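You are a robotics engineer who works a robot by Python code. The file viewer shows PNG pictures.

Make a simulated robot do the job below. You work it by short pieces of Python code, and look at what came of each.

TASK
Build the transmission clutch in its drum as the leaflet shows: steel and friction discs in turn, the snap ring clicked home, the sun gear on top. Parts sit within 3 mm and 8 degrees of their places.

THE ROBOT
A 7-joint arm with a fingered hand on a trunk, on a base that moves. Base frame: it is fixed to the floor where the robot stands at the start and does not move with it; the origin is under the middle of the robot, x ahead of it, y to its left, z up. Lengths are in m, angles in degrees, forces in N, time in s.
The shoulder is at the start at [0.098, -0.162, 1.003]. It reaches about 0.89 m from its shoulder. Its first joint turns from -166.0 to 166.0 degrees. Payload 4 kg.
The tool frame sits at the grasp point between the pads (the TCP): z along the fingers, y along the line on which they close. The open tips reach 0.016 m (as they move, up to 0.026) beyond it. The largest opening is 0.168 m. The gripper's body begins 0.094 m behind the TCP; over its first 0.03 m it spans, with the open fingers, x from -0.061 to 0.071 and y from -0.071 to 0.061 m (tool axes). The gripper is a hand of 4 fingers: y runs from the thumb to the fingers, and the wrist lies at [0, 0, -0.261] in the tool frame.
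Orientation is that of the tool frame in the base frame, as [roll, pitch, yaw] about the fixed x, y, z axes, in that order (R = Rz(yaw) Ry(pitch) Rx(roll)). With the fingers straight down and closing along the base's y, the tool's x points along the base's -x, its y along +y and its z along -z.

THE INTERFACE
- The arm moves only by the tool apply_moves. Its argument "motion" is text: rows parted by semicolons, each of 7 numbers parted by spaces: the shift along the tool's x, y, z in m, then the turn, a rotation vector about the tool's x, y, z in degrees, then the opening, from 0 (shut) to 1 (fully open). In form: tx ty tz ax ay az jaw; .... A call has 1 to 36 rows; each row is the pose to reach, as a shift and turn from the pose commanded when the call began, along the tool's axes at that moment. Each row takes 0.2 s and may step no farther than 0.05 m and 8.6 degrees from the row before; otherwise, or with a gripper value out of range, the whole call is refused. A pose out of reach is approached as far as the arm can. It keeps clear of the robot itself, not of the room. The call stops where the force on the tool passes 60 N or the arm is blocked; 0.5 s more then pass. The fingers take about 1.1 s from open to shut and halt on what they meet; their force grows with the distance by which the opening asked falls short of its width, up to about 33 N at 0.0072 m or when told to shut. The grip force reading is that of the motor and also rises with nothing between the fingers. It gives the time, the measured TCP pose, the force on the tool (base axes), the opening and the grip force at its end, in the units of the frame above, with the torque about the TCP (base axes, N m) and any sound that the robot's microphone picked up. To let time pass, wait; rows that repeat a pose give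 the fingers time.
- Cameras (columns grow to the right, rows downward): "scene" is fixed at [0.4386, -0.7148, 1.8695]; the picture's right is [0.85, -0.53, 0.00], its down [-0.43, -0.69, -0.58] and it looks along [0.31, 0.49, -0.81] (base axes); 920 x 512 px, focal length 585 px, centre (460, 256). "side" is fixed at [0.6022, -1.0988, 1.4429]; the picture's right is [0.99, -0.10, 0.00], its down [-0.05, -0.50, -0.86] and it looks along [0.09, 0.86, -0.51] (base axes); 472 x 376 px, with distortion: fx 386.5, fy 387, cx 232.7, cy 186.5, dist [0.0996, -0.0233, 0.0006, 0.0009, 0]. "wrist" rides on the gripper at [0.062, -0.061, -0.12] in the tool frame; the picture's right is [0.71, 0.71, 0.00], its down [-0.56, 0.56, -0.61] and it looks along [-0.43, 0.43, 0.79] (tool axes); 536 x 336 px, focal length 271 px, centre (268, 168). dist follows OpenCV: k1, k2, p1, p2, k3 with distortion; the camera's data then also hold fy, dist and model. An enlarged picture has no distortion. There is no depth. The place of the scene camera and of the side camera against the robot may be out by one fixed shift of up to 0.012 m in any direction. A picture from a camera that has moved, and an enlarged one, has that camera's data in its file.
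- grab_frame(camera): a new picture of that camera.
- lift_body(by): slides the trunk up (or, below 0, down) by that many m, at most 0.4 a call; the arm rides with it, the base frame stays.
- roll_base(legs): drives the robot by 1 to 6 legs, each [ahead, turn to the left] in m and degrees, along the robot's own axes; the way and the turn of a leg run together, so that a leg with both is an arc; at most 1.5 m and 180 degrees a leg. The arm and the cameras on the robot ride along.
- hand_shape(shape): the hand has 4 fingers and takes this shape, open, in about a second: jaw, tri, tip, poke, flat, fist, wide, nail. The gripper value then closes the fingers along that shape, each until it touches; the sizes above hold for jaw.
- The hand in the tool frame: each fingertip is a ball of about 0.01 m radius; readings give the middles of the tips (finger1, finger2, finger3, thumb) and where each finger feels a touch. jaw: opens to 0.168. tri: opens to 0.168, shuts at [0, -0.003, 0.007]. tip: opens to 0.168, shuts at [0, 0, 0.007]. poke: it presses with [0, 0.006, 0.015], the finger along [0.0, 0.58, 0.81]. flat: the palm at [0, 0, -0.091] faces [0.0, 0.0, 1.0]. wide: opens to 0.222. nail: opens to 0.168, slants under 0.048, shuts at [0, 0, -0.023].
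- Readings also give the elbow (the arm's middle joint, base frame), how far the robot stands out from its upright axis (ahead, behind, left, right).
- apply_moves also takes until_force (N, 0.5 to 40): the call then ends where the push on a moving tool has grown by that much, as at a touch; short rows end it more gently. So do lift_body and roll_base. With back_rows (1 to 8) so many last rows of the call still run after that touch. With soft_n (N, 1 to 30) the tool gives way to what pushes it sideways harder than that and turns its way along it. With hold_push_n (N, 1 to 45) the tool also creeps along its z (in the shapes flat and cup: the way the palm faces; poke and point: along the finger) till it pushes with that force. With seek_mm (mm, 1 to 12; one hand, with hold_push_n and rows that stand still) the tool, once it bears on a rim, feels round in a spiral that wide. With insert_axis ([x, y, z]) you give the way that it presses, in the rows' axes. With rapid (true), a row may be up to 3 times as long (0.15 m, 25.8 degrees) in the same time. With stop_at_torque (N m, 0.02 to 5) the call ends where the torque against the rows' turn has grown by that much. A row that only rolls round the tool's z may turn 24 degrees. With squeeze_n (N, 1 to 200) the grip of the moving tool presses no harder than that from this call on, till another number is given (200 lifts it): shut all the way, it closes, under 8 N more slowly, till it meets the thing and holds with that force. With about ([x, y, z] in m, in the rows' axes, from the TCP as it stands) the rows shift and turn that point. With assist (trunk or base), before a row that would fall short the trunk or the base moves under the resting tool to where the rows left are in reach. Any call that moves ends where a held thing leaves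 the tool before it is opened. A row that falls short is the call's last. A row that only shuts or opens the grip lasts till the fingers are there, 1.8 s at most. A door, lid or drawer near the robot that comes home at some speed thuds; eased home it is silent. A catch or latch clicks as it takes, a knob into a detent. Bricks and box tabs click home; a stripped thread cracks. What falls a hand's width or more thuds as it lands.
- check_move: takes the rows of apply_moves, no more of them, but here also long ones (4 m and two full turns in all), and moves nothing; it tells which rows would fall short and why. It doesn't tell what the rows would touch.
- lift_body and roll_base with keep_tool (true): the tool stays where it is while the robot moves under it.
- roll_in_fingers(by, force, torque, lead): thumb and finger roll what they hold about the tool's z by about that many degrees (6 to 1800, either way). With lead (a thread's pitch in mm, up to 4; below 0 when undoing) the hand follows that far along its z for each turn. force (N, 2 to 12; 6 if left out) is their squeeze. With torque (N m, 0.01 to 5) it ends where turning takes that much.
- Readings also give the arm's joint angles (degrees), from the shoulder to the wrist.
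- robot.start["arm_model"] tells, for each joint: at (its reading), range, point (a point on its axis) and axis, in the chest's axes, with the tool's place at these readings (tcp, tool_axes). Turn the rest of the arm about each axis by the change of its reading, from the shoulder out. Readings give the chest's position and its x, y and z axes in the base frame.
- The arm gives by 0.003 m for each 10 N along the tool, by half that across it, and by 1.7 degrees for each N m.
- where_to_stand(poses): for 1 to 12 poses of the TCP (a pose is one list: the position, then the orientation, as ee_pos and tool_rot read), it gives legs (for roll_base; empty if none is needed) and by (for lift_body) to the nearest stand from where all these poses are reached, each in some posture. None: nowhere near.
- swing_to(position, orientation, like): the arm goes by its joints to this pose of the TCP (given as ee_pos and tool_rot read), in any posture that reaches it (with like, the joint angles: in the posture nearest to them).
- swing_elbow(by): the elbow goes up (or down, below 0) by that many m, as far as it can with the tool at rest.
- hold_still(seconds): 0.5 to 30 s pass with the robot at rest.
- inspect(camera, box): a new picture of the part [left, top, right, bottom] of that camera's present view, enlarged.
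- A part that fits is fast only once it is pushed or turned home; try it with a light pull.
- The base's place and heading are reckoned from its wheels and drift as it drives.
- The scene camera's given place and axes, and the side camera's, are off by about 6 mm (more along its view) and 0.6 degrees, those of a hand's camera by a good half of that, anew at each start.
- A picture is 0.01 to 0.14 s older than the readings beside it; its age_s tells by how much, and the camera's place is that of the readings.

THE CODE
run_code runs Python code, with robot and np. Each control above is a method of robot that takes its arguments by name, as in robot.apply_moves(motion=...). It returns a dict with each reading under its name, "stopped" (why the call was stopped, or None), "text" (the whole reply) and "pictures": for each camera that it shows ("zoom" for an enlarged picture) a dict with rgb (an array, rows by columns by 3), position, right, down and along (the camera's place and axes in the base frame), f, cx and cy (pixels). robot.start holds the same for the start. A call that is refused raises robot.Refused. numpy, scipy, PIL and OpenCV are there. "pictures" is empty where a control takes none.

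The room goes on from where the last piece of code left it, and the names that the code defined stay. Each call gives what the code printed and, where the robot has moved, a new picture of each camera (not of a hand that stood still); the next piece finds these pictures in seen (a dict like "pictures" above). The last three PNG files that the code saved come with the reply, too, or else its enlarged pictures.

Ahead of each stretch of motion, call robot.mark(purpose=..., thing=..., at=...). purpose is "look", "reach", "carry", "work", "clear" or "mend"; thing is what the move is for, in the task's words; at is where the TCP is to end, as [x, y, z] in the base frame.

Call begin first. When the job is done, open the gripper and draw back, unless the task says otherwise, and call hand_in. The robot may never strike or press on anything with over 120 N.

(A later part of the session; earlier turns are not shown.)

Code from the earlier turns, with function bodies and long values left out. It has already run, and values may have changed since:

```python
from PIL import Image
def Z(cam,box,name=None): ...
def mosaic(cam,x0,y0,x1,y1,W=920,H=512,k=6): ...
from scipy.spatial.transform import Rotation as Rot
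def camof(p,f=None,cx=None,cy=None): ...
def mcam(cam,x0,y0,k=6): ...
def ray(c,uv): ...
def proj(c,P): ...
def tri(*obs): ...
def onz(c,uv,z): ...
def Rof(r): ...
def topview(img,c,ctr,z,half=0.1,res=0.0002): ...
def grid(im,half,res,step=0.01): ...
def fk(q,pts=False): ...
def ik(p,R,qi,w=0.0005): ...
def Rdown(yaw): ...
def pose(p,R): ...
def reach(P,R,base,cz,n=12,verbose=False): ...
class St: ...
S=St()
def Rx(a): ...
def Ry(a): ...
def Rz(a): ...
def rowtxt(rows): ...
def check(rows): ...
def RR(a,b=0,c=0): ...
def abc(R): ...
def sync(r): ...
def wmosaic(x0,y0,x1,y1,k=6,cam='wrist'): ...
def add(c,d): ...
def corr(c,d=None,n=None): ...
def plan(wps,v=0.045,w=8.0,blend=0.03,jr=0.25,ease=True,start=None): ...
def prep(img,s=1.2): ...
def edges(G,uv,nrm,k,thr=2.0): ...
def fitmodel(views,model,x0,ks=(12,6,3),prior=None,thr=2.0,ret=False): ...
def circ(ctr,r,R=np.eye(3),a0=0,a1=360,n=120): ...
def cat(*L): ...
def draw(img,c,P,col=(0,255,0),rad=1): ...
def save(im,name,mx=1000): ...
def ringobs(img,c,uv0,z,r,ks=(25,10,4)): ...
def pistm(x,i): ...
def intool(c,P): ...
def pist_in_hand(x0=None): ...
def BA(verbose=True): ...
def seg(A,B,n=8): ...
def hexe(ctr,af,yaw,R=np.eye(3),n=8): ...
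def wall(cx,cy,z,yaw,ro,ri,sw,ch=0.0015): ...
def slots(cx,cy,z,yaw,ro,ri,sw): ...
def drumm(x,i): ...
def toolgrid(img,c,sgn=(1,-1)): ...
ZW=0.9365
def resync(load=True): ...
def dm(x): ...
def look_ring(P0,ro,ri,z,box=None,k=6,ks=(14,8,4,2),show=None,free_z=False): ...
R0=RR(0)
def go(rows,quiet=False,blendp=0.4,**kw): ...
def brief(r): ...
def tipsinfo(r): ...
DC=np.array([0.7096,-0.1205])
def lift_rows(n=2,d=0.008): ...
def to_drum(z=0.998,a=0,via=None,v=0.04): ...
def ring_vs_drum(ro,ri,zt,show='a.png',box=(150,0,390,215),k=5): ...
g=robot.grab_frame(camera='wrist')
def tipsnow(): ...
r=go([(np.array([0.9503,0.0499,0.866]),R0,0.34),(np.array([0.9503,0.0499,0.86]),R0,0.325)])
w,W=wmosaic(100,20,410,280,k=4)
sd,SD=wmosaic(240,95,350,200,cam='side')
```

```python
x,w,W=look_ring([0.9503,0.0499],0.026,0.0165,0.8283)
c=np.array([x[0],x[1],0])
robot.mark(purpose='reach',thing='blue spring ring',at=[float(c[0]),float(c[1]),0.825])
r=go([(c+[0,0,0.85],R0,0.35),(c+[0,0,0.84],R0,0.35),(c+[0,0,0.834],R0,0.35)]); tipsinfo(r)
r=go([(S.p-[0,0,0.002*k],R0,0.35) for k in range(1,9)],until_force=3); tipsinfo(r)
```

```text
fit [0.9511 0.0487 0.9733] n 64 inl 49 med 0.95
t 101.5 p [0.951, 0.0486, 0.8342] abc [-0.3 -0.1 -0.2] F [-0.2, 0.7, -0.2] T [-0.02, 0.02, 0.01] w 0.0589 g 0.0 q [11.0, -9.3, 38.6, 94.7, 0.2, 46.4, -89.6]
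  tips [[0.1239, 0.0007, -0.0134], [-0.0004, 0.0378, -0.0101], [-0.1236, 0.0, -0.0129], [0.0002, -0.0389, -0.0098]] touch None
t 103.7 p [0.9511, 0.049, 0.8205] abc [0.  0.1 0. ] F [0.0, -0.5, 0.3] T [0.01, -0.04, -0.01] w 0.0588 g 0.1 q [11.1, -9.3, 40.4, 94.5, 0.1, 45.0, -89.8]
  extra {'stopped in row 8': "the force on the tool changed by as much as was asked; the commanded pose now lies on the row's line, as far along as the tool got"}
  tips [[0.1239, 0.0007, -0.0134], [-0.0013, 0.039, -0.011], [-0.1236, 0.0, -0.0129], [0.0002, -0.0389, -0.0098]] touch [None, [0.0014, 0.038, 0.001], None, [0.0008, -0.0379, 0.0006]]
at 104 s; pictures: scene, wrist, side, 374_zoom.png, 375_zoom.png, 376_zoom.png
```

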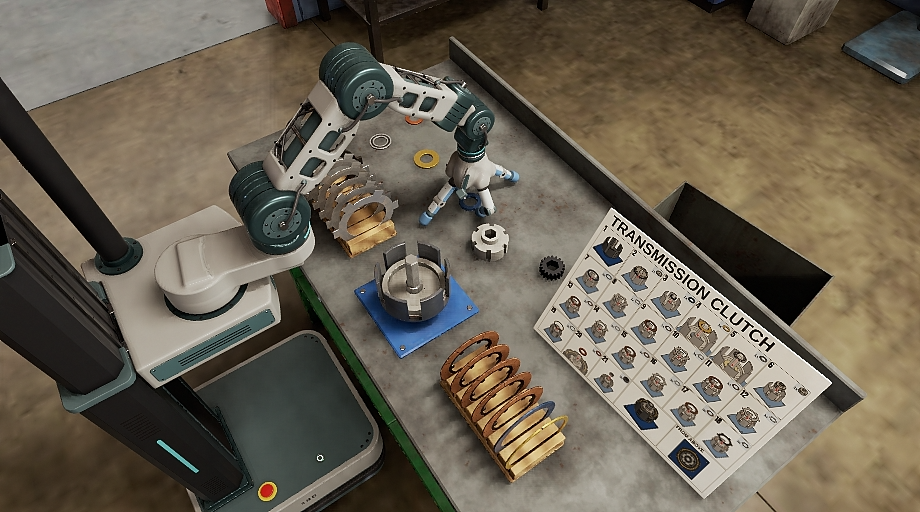

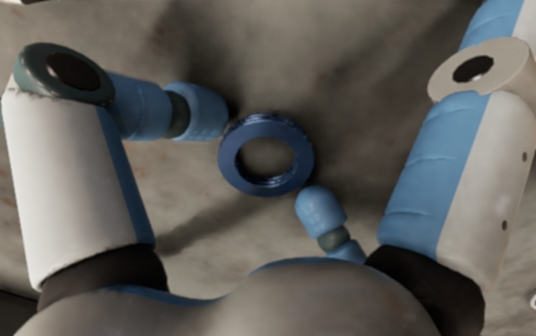

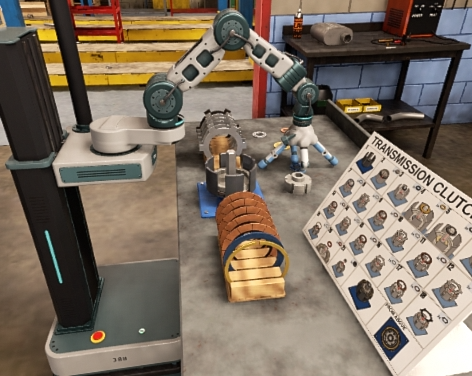

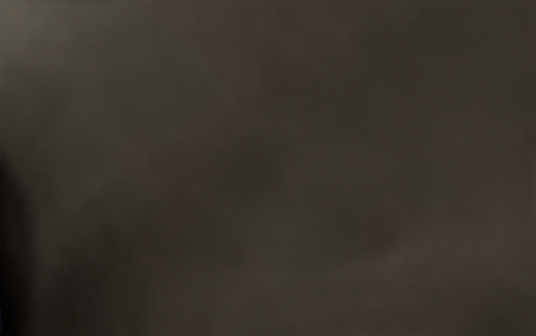

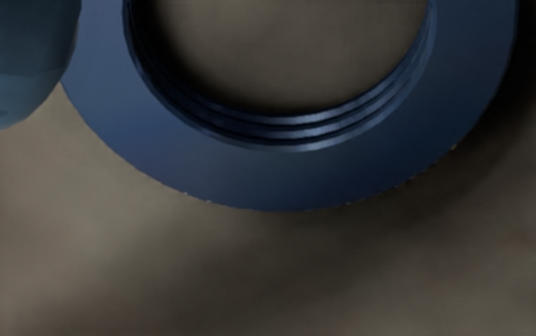

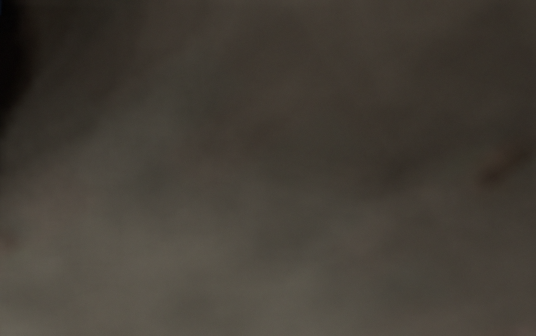

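```python
p=S.p.copy(); print(p)
r=go([(p-[0,0,0.003],S.R,0.35),(p-[0,0,0.006],S.R,0.33),(p-[0,0,0.009],S.R,0.31),(p-[0,0,0.010],S.R,0.28)],squeeze_n=10); tipsinfo(r)
w,W=wmosaic(170,70,370,250,k=4); save(w,'b.png',1100)
```

```text
[0.9511 0.0486 0.8205]
t 105.0 p [0.9519, 0.0483, 0.8162] abc [-0.1  0.  -0. ] F [0.4, -0.6, 13.8] T [-0.01, 0.24, -0.02] w 0.0559 g 4.4 q [11.1, -9.3, 41.3, 94.2, 0.1, 44.5, -89.8]
  tips [[0.121, -0.0001, -0.011], [-0.0002, 0.0328, -0.0143], [-0.1216, 0.0001, -0.0112], [-0.0004, -0.0336, -0.0145]] touch [[0.122, -0.0003, -0.0044], [-0.0006, 0.0246, -0.0117], [-0.1212, 0.0002, -0.0029], [0.0011, -0.0277, -0.0096]]
at 105 s; pictures: scene, wrist, side, b.png
```

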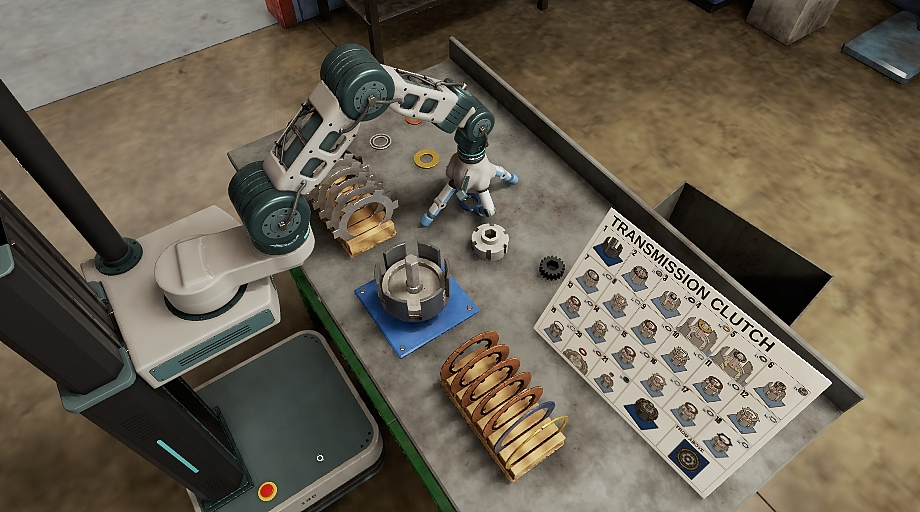

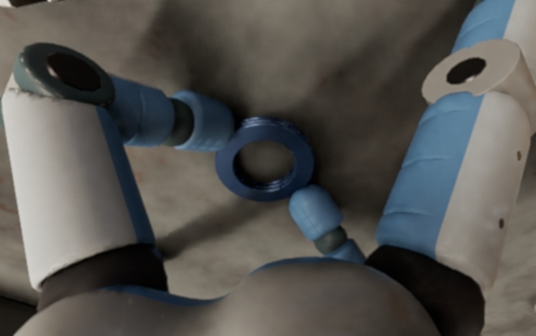

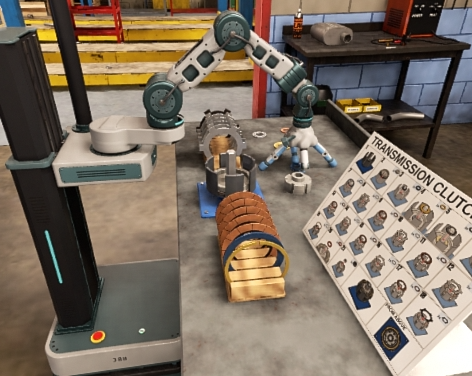

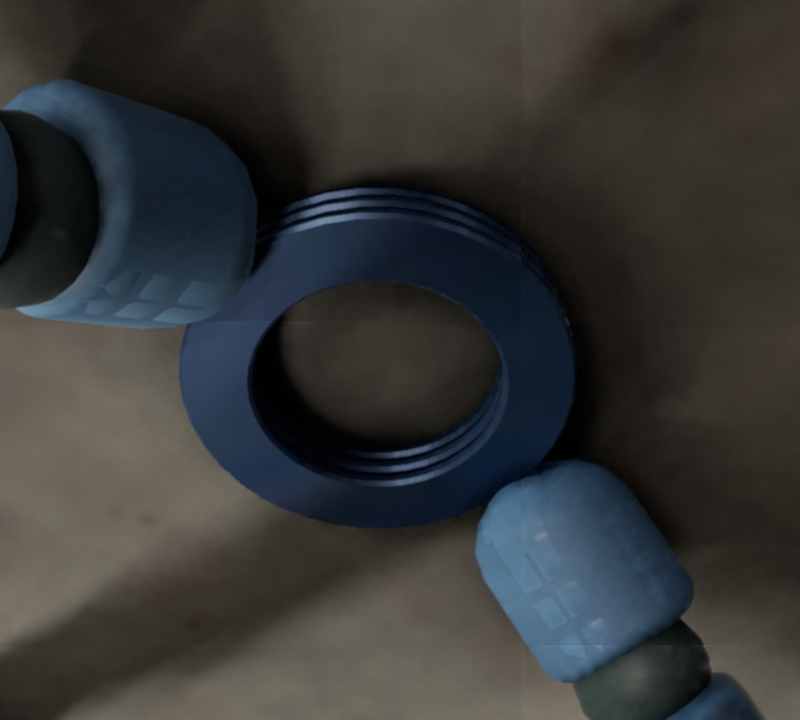

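```python
robot.mark(purpose='carry',thing='blue spring ring',at=[0.951,0.0486,0.835])
p=S.p.copy()
r=go([(p+[0,0,d],S.R,0.28) for d in (0.006,0.012,0.018,0.024)]); tipsinfo(r)
w,W=wmosaic(170,70,370,250,k=4); save(w,'b.png',700)
```

```text
t 106.1 p [0.9517, 0.0483, 0.8232] abc [-0.   0.1  0.1] F [-0.6, -0.2, 4.8] T [-0.01, 0.04, -0.01] w 0.0413 g 9.9 q [11.1, -9.3, 40.3, 94.2, 0.0, 45.6, -89.8]
  extra {'stopped in row 4': 'the held thing left the tool; the commanded pose is now the measured one'}
  tips [[0.1128, 0.0005, -0.0036], [0.0004, 0.0292, -0.0188], [-0.1131, -0.0002, -0.0034], [0.0002, -0.0305, -0.0181]] touch [[0.1122, 0.0002, 0.0039], None, [-0.1138, 0.0004, 0.0038], None]
at 106 s; pictures: scene, wrist, side, b.png
```

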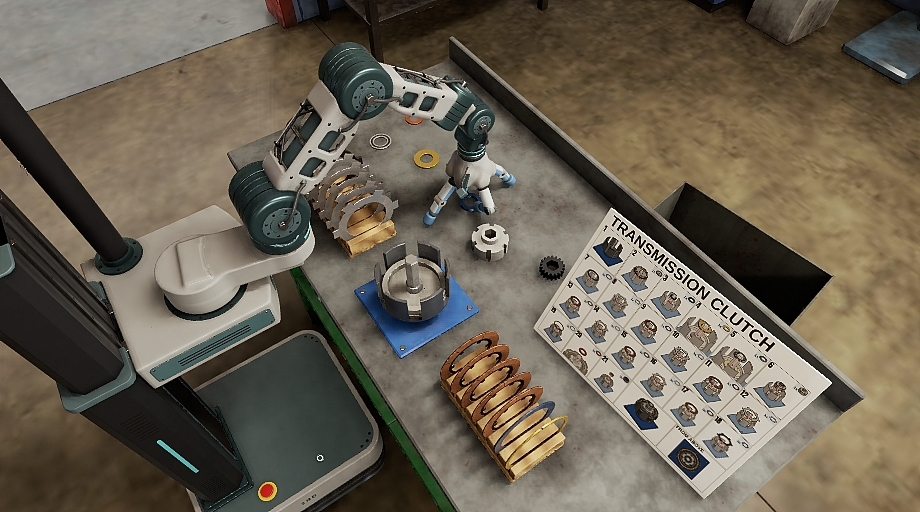

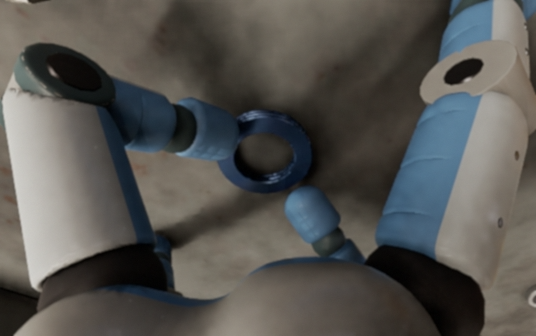

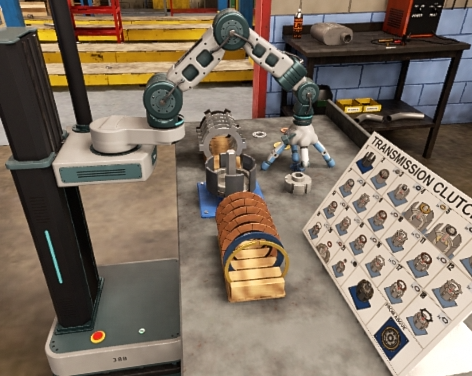

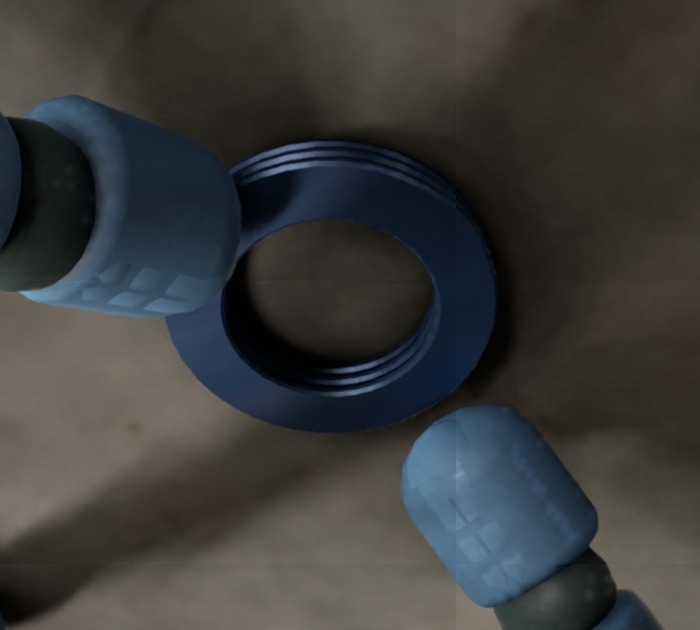

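```python
print(S.p,S.j); print((tipsnow()-S.p)@S.R)
x,w,W=look_ring([0.951,0.0487],0.026,0.0165,0.8283,show='a.png',ks=(20,10,5,3))
```

```text
[0.9517 0.0483 0.8232] 0.28
[[ 0.1127  0.0007 -0.0026]
 [-0.0003  0.0297 -0.0177]
 [-0.1133 -0.0003 -0.003 ]
 [-0.0003 -0.0303 -0.0169]]
fit [0.9525 0.0476 1.0026] n 210 inl 182 med 0.47
at 106 s; pictures: scene, wrist, side, a.png
```

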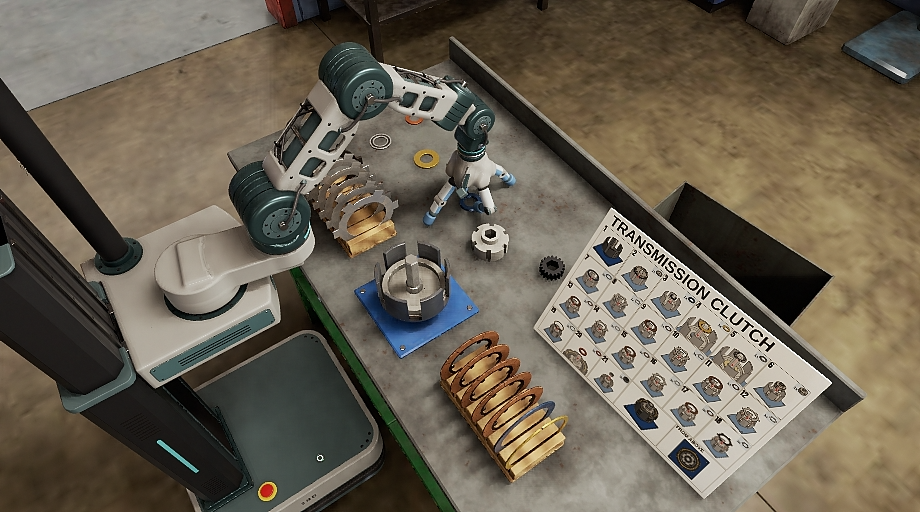

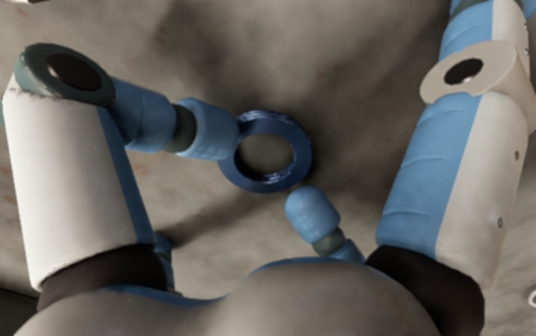

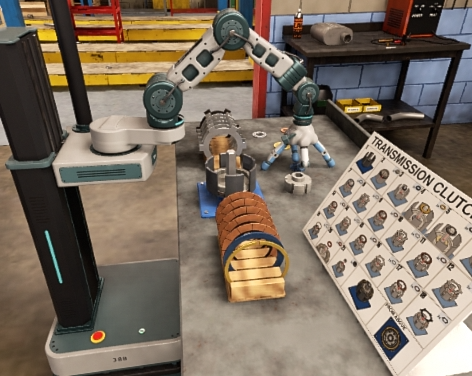

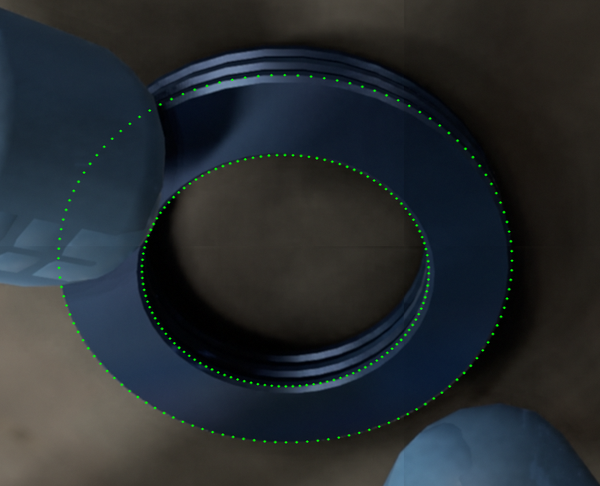

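```python
robot.mark(purpose='mend',thing='blue spring ring',at=[0.9522,0.0478,0.818])
c=np.array([0.9520,0.0480,0]); S.R=RR(0)
r=go([(c+[0,0,0.829],R0,0.33),(c+[0,0,0.83],R0,0.345),(c+[0,0,0.826],R0,0.345)]); tipsinfo(r)
r=go([(S.p-[0,0,0.0015*k],R0,0.345) for k in range(1,9)],until_force=3); tipsinfo(r)
save(seen['wrist']['rgb'][:8,:8],'z.png')
```

```text
t 107.3 p [0.9515, 0.0492, 0.8237] abc [0.  0.1 0. ] F [0.5, 0.7, -1.0] T [0.0, 0.01, 0.03] w 0.0577 g 0.1 q [11.1, -9.3, 40.0, 94.5, 0.0, 45.5, -89.8]
  tips [[0.1238, 0.0005, -0.0126], [0.0001, 0.0385, -0.0109], [-0.1246, -0.0003, -0.0135], [-0.0002, -0.0389, -0.0107]] touch None
t 108.8 p [0.9516, 0.048, 0.8212] abc [ 0.   0.1 -0.1] F [-0.1, 0.0, -0.2] T [0.0, -0.01, -0.04] w 0.0579 g 0.0 q [11.1, -9.3, 40.7, 94.4, 0.0, 44.9, -89.8]
  extra {'stopped in row 5': "the force on the tool changed by as much as was asked; the commanded pose now lies on the row's line, as far along as the tool got"}
  tips [[0.1238, 0.0005, -0.0126], [0.0001, 0.0385, -0.0109], [-0.1246, -0.0003, -0.0135], [-0.0002, -0.0389, -0.0107]] touch [None, [0.0012, 0.0372, 0.0002], None, None]
at 109 s; pictures: scene, wrist, side, z.png
```

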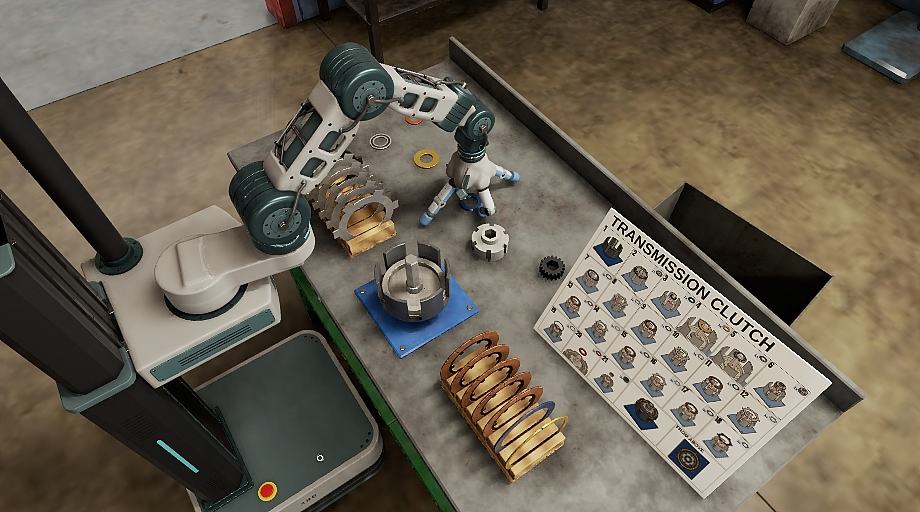

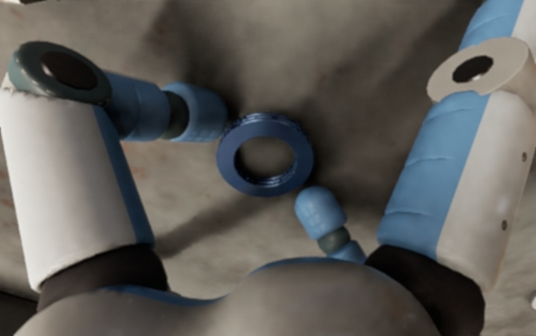

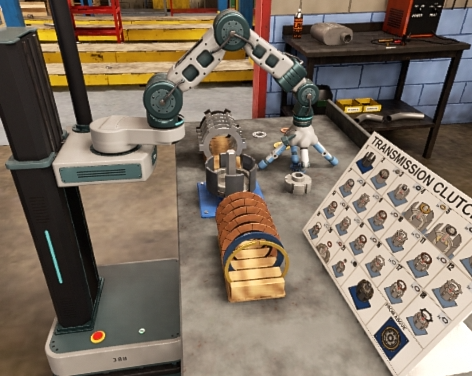

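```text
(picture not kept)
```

```python
p=S.p.copy(); print(p)
r=go([(p-[0,0,0.003],S.R,0.345),(p-[0,0,0.0045],S.R,0.0),(p-[0,0,0.0045],S.R,0.0)],squeeze_n=12); tipsinfo(r)
w,W=wmosaic(170,70,370,250,k=4); save(w,'b.png',700)
```

```text
[0.9518 0.0484 0.8212]
t 109.8 p [0.9523, 0.0475, 0.8156] abc [0.  0.1 0. ] F [-0.6, -0.1, 0.8] T [-0.01, 0.03, 0.0] w 0.0337 g 0.1 q [11.1, -9.3, 41.3, 94.2, 0.0, 44.5, -89.8]
  tips [[0.1238, 0.0005, -0.0126], [-0.0001, 0.0274, -0.0241], [-0.1246, -0.0003, -0.0135], [0.0004, -0.0261, -0.0234]] touch [[0.124, -0.0005, -0.0037], None, None, None]
at 111 s; pictures: scene, wrist, side, b.png
```

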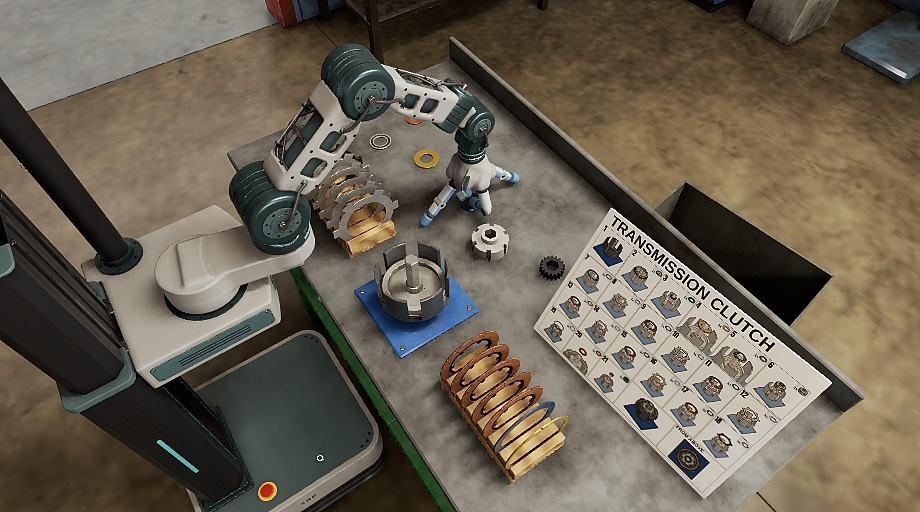

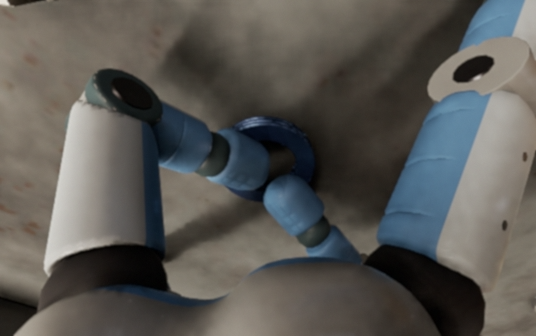

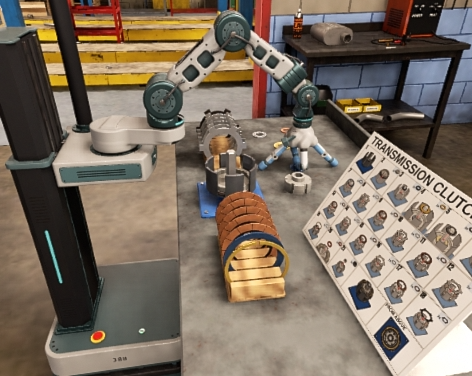

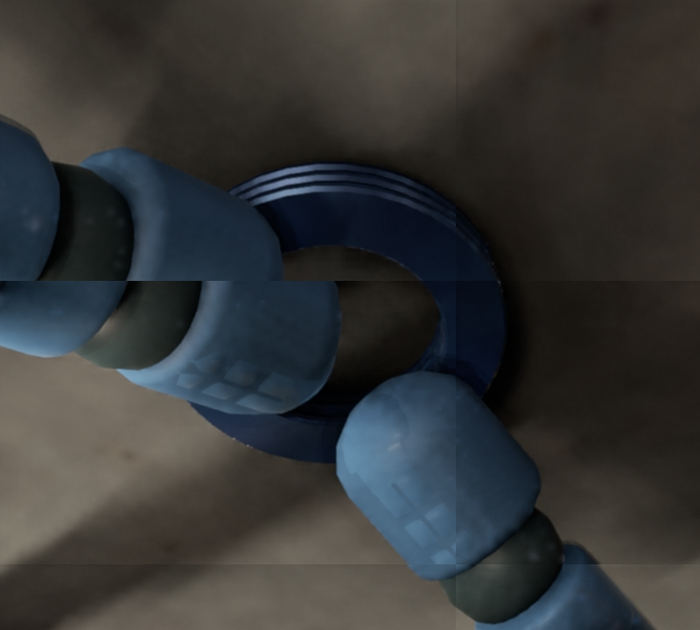

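```python
robot.mark(purpose='mend',thing='blue spring ring',at=[0.952,0.048,0.838])
r=go([(np.array([0.952,0.048,0.83]),R0,0.2),(np.array([0.952,0.048,0.855]),R0,0.45),(np.array([0.952,0.048,0.878]),R0,0.7)],squeeze_n=200)
r=robot.hand_shape(shape='jaw'); S.r=r; S.j=1.0
r=go([(np.array([0.952,0.048,0.876]),R0,0.6),(np.array([0.952,0.048,0.872]),R0,0.38),(np.array([0.952,0.048,0.866]),R0,0.38),(np.array([0.952,0.048,0.86]),R0,0.38)]); tipsinfo(r)
x,w,W=look_ring([0.952,0.048],0.026,0.0165,0.8283,show='a.png',ks=(20,10,5,3)); print((tipsnow()-S.p)@S.R)
```

```text
t 111.9 p [0.9512, 0.0485, 0.8774] abc [ 0.   0.1 -0.1] F [-0.8, 1.2, 0.3] T [0.02, -0.01, -0.01] w 0.1072 g 0.1 q [11.1, -9.4, 33.6, 93.2, 0.0, 53.1, -89.8]
t 114.2 p [0.9532, 0.0483, 0.8604] abc [0.  0.1 0. ] F [-0.4, 0.2, -0.4] T [0.03, 0.0, -0.01] w 0.0919 g 0.1 q [11.2, -9.4, 35.8, 93.4, 0.0, 50.7, -89.8]
  tips [[0.0577, -0.0001, 0.007], [0.001, 0.0581, 0.0071], [-0.0559, -0.0007, 0.0071], [-0.0005, -0.0536, 0.0064]] touch None
fit [0.9536 0.0462 0.9981] n 224 inl 181 med 0.46
[[ 0.0455 -0.0001  0.0072]
 [ 0.0005  0.0459  0.0072]
 [-0.0435 -0.0001  0.0072]
 [ 0.0005 -0.0441  0.0072]]
at 115 s; pictures: scene, wrist, side, a.png
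```

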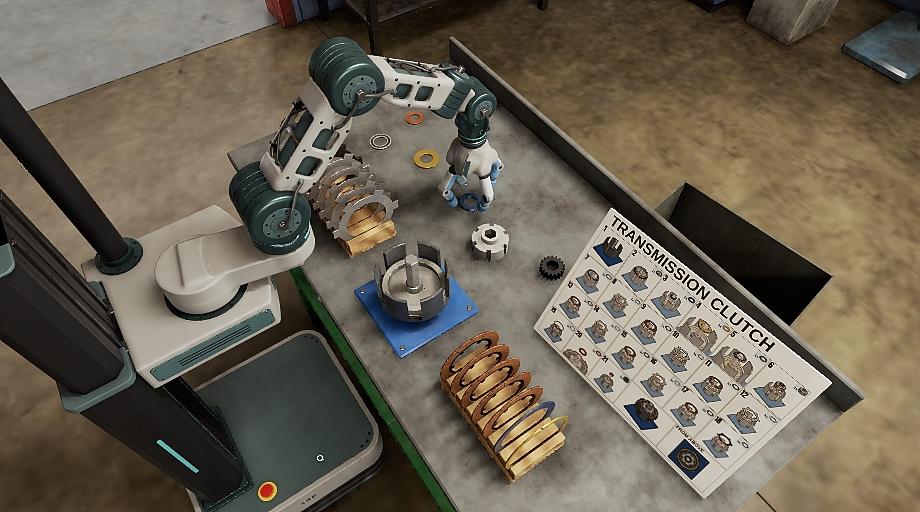

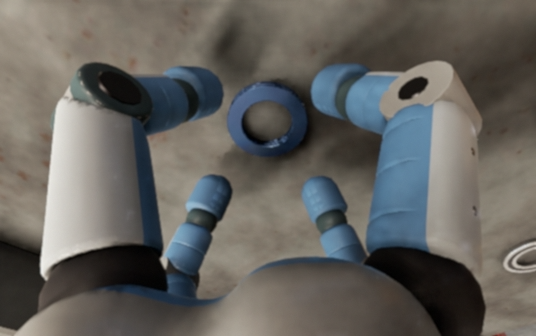

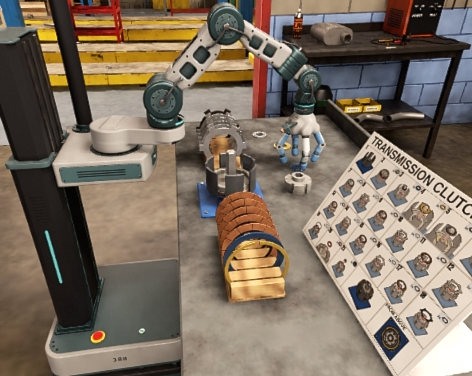

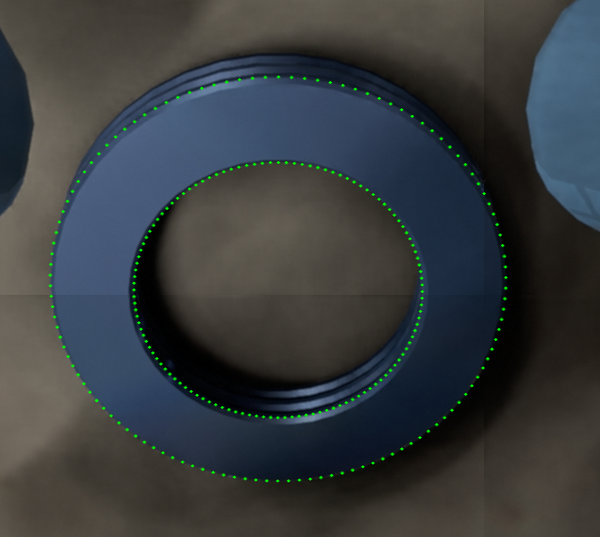

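```python
c=np.array([0.9531,0.0470,0])
r=go([(c+[0,0,0.85],R0,0.38),(c+[0,0,0.842],R0,0.38),(c+[0,0,0.838],R0,0.38),(c+[0,0,0.834],R0,0.38),(c+[0,0,0.8325],R0,0.38)]); tipsinfo(r)
r=go([(S.p,S.R,0.0)],squeeze_n=25); tipsinfo(r)
w,W=wmosaic(170,70,370,250,k=4); save(w,'b.png',700); print((tipsnow()-np.array(r['ee_pos']))@S.R)
```

```text
t 116.0 p [0.9532, 0.0477, 0.8375] abc [ 0.   0.  -0.1] F [-1.3, 0.1, 12.2] T [-0.05, 0.05, -0.04] w 0.063 g 0.2 q [11.3, -9.4, 38.8, 93.7, 0.1, 47.5, -90.0]
  tips [[0.0411, -0.0003, 0.0072], [-0.0001, 0.0408, 0.006], [-0.0414, 0.0004, 0.0071], [-0.0002, -0.0422, 0.0075]] touch [[0.0443, -0.0001, 0.0183], [0.0014, 0.0435, 0.018], [-0.044, -0.0003, 0.0183], [0.0014, -0.0436, 0.0181]]
t 116.8 p [0.9536, 0.0472, 0.8376] abc [-0.  -0.2 -0.2] F [0.2, 0.3, 12.1] T [-0.02, 0.09, -0.01] w 0.0493 g 0.0 q [11.3, -9.4, 38.8, 93.6, 0.3, 47.4, -90.0]
  extra {'mean force': [-0.87, -0.24, 12.31]}
  tips [[0.0365, 0.0006, 0.0076], [0.0002, 0.0353, 0.0067], [-0.0336, 0.0002, 0.0062], [0.0001, -0.0337, 0.0072]] touch [[0.037, 0.0014, 0.0172], [0.0008, 0.0356, 0.017], [-0.036, 0.0022, 0.018], [0.002, -0.0353, 0.0182]]
[[ 0.0356 -0.0002  0.0126]
 [ 0.0006  0.0348  0.0126]
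 [-0.0334 -0.0002  0.0126]
 [ 0.0006 -0.0342  0.0126]]
at 117 s; pictures: scene, wrist, side, b.png
```

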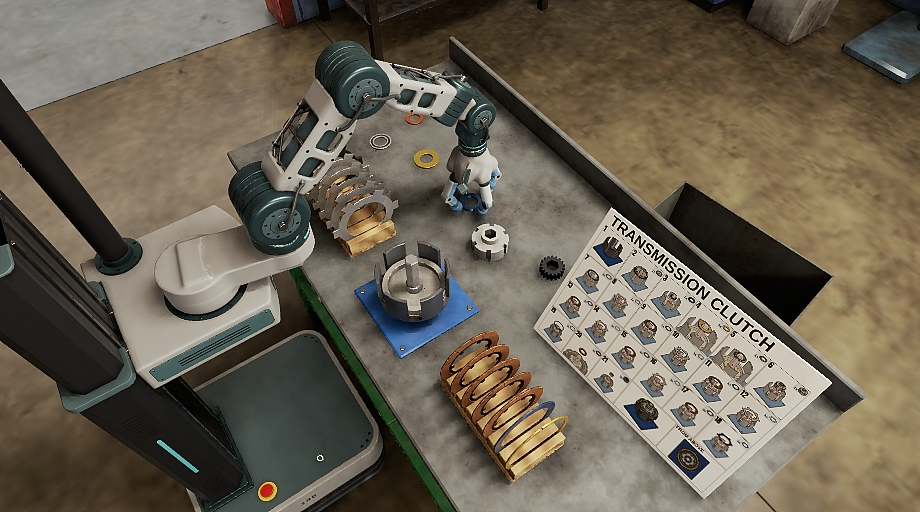

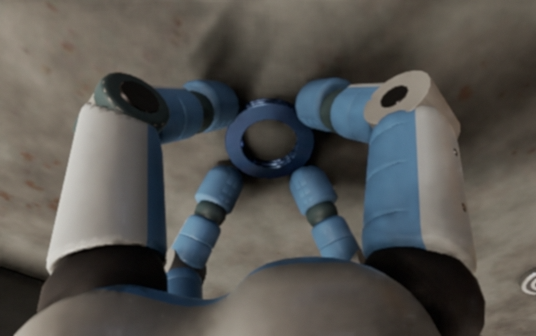

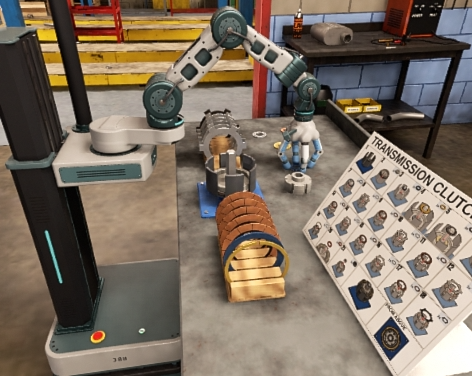

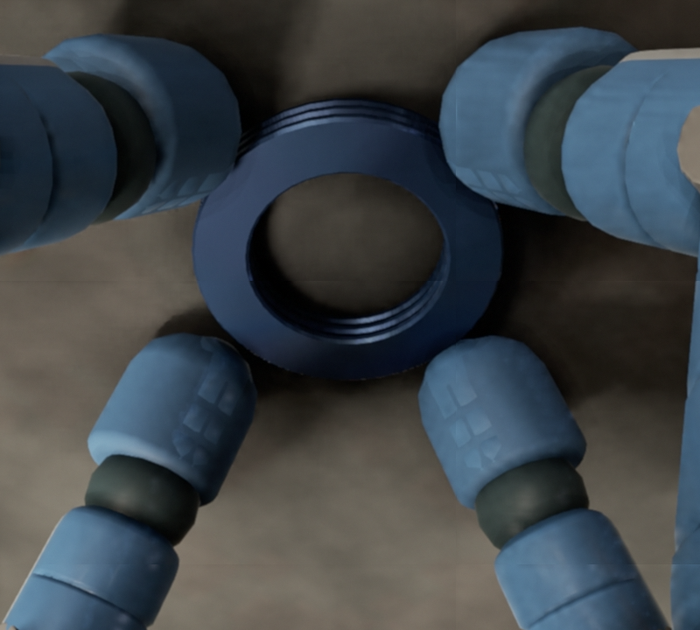

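```python
p=S.p+[0,0,0.003]
r=go([(p,S.R,0.0),(p,S.R,0.0),(p,S.R,0.0)],squeeze_n=25); tipsinfo(r)
w,W=wmosaic(170,70,370,250,k=4); save(w,'b.png',700); print((tipsnow()-S.p)@S.R)
```

```text
t 117.9 p [0.9528, 0.0468, 0.8395] abc [ 0.1 -0.1 -0.3] F [-1.6, -0.3, 11.2] T [-0.04, -0.01, 0.0] w 0.0424 g 19.7 q [11.3, -9.4, 38.3, 93.9, 0.1, 47.6, -90.0]
  extra {'mean force': [-0.66, -0.19, 10.62]}
  tips [[0.0266, -0.0009, 0.0038], [-0.0004, 0.0268, 0.0036], [-0.0228, 0.0, 0.0039], [0.0001, -0.0245, 0.0044]] touch [[0.0267, 0.003, 0.0142], [0.0012, 0.0264, 0.0144], [-0.0237, 0.0005, 0.014], [0.0006, -0.024, 0.0133]]
[[ 0.0261  0.      0.0045]
 [ 0.0001  0.026   0.0045]
 [-0.0229  0.      0.0045]
 [ 0.0001 -0.024   0.0045]]
at 118 s; pictures: scene, wrist, side, b.png
```

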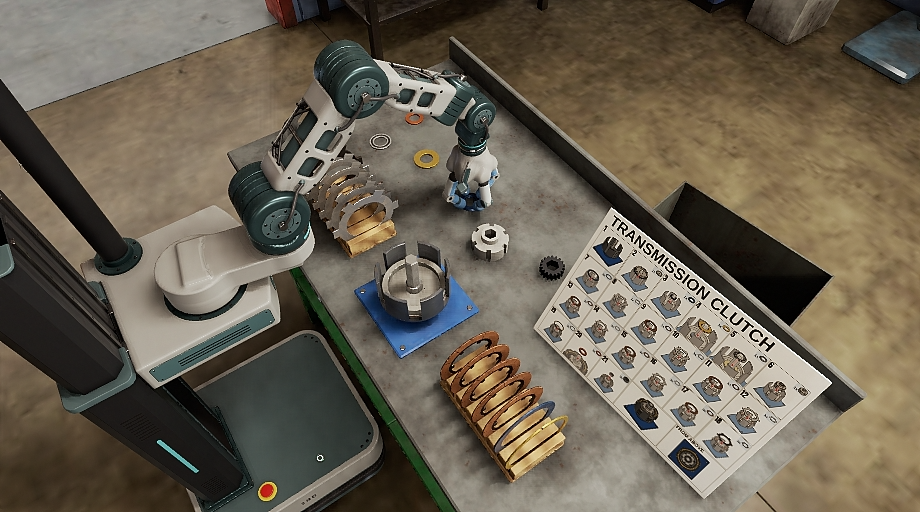

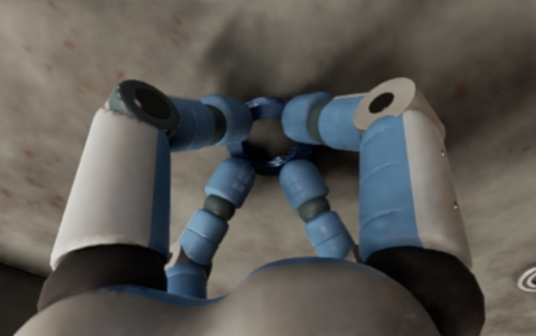

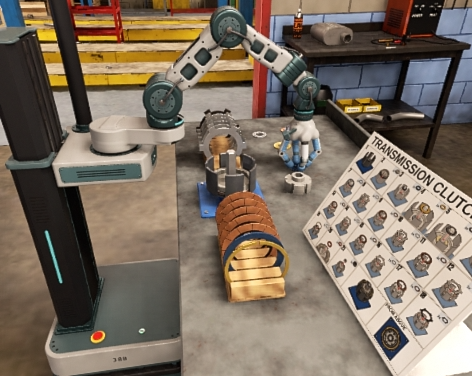

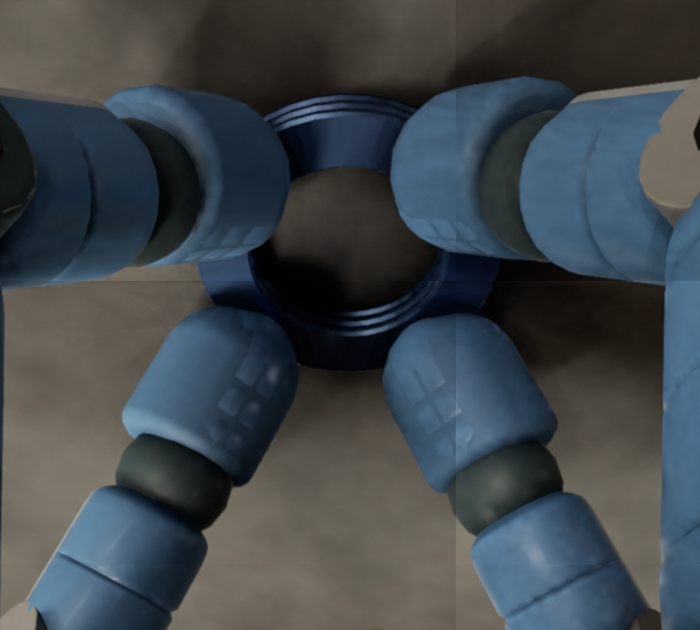

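```python
robot.mark(purpose='carry',thing='blue spring ring',at=[0.953,0.047,0.853])
p=S.p.copy()
r=go([(p+[0,0,d],S.R,0.0) for d in (0.003,0.006,0.010,0.014,0.018)]); tipsinfo(r)
w,W=wmosaic(170,70,370,250,k=4); save(w,'b.png',700); print((tipsnow()-S.p)@S.R)
sd,SD=wmosaic(270,135,325,185,cam='side'); Image.fromarray(sd).resize((825,750),Image.BICUBIC).save('a.png')
```

```text
t 119.3 p [0.954, 0.0469, 0.8537] abc [-0.1  0.  -0.1] F [0.1, 0.6, -0.2] T [-0.01, 0.01, -0.02] w 0.0424 g 25.5 q [11.3, -9.4, 36.6, 93.5, 0.0, 49.8, -89.9]
  tips [[0.0266, -0.0009, 0.0038], [-0.0008, 0.0253, 0.0041], [-0.0228, 0.0, 0.0039], [0.0001, -0.0245, 0.0044]] touch [[0.0275, 0.0028, 0.0134], [0.0003, 0.027, 0.015], [-0.0244, -0.0004, 0.0145], [0.0006, -0.0234, 0.0136]]
[[ 0.0265  0.0001  0.0046]
 [ 0.0005  0.0251  0.0046]
 [-0.0225  0.0001  0.0046]
 [ 0.0004 -0.0239  0.0046]]
at 119 s; pictures: scene, wrist, side, b.png, a.png
```

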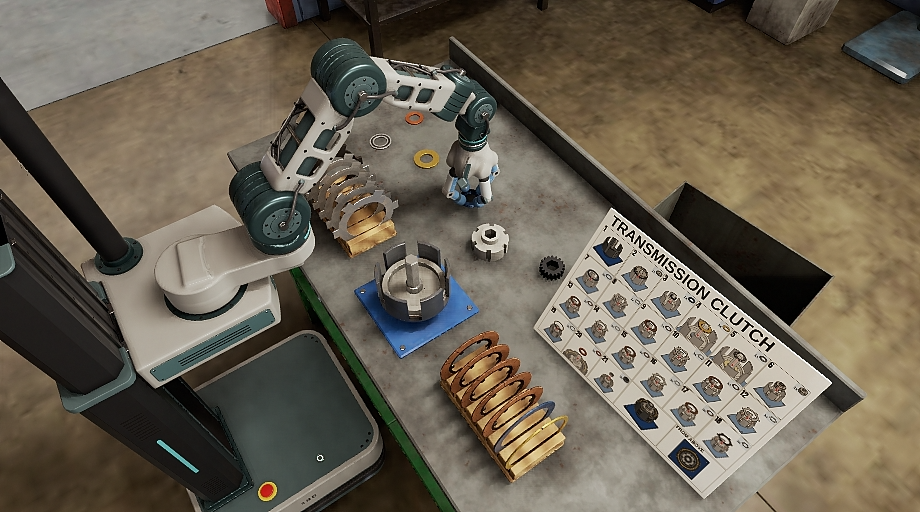

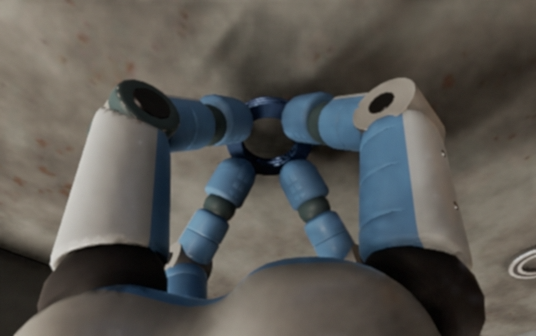

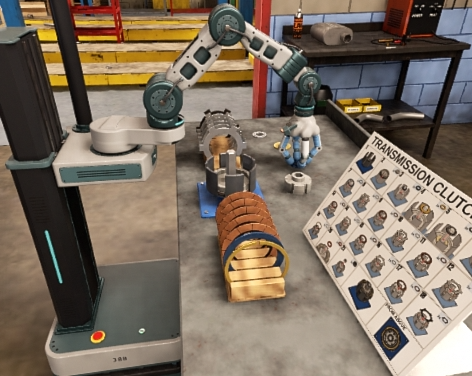

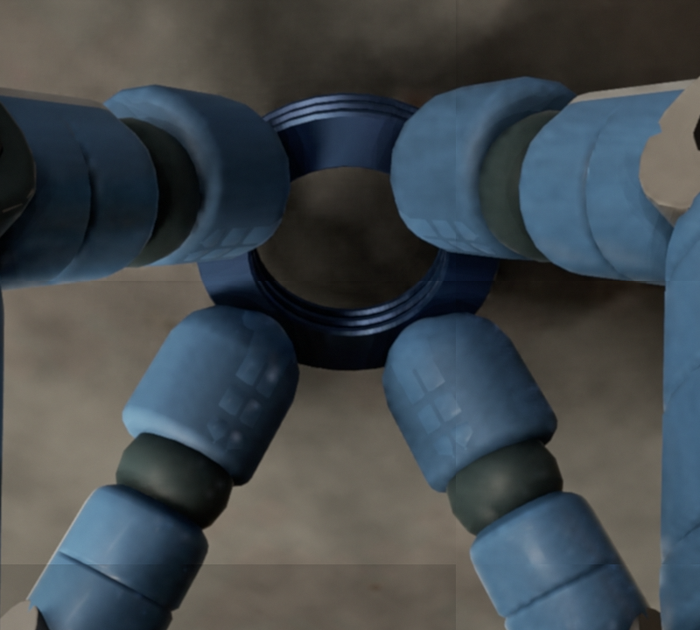

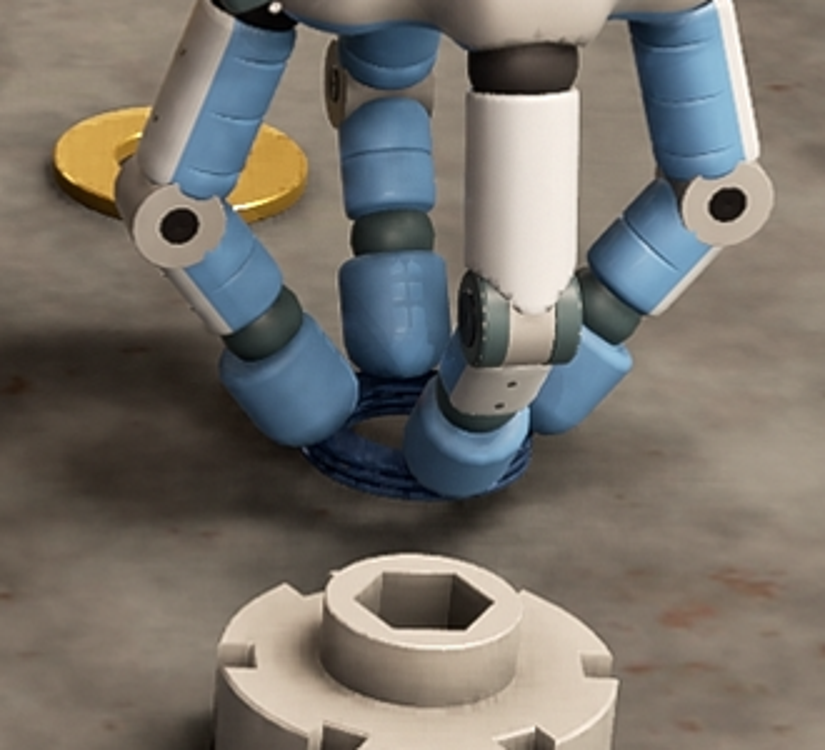

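```python
TC=DC+[0.0015,0.0003]
robot.mark(purpose='carry',thing='blue spring ring',at=[float(TC[0]),float(TC[1]),1.0])
def to_drum(z=1.0,a=0,via=None,v=0.04,nl=0):
    L=lift_rows(nl) if nl else []; p=L[-1][0] if nl else S.p; s=np.r_[p,abc(S.R),S.j]; u=(TC-p[:2]); u/=np.linalg.norm(u)
    W=[[*(p[:2]+u*0.01),p[2]+0.04,s[3],0,0,S.j]]+(via or [])+[[*(TC-u*0.11),z+0.012,a,0,0,S.j],[*(TC-u*0.008),z+0.016,a,0,0,S.j],[*TC,z,a,0,0,S.j]]
    return L+plan(W,start=s,blend=0.03,v=v)
r=go(to_drum(1.0)); tipsinfo(r)
def ring_vs_drum(ro,ri,zt,show='a.png',box=(130,0,410,215),k=5,xy=None):
    w,W=wmosaic(*box,k=k);G=prep(w);cc=corr(W)
    t=np.array(S.r['fingertips']); c0=np.array([(t[0,0]+t[2,0])/2-0.0005,(t[1,1]+t[3,1])/2-0.0008]) if xy is None else xy
    P=W['tp']+W['tR']@np.array([c0[0],c0[1],zt])
    def m(x,i):
        R=Rot.from_rotvec([x[3],x[4],0]).as_matrix(); return cat(circ(x[:3],ro,R),circ(x[:3],ri,R))
    x=fitmodel([(G,cc)],m,[*P,0,0],ks=(12,8,4,2),thr=1.2,prior=lambda x:np.r_[(x[2]-P[2])/0.0004,x[3:]/0.01])
    xd=fitmodel([(G,cc)],lambda x,i:dm(x),[*DC,ZW],ks=(12,8,4,2),thr=3,prior=lambda x:np.r_[(x[2]-ZW)/0.0004])
    print('in tool',intool(W,x[:3]),'tilt',np.degrees(x[3:]),'need shift',xd[:2]-x[:2])
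    if show: save(draw(draw(w,cc,m(x,0)[0],rad=1),cc,dm(xd)[0],(255,0,0),1),show,1000)
    return xd[:2]-x[:2]
d=ring_vs_drum(0.026,0.0165,0.0112)
```

```text
t 121.9 p [0.7106, -0.1203, 0.9991] abc [-0.1  0.1 -0.1] F [-0.6, -0.1, -0.9] T [0.0, 0.0, 0.03] w 0.0424 g 25.3 q [36.4, -9.0, -17.1, 131.0, -0.3, 66.0, -115.2]
  tips [[0.0266, -0.0009, 0.0038], [-0.0008, 0.0253, 0.0041], [-0.0228, 0.0, 0.0039], [0.0001, -0.0245, 0.0044]] touch [[0.0275, 0.0031, 0.0141], [0.0007, 0.0272, 0.0151], [-0.0237, -0.0019, 0.0141], [0.0014, -0.0253, 0.0141]]
fit [ 0.7088 -0.1214  0.9893 -0.0816 -0.1029] n 120 inl 98 med 0.68
fit [ 0.7101 -0.1216  0.9373] n 128 inl 113 med 0.56
in tool [ 0.0018 -0.0011  0.0098] tilt [-4.6741 -5.8984] need shift [ 0.0013 -0.0002]
at 122 s; pictures: scene, wrist, side, a.png
```

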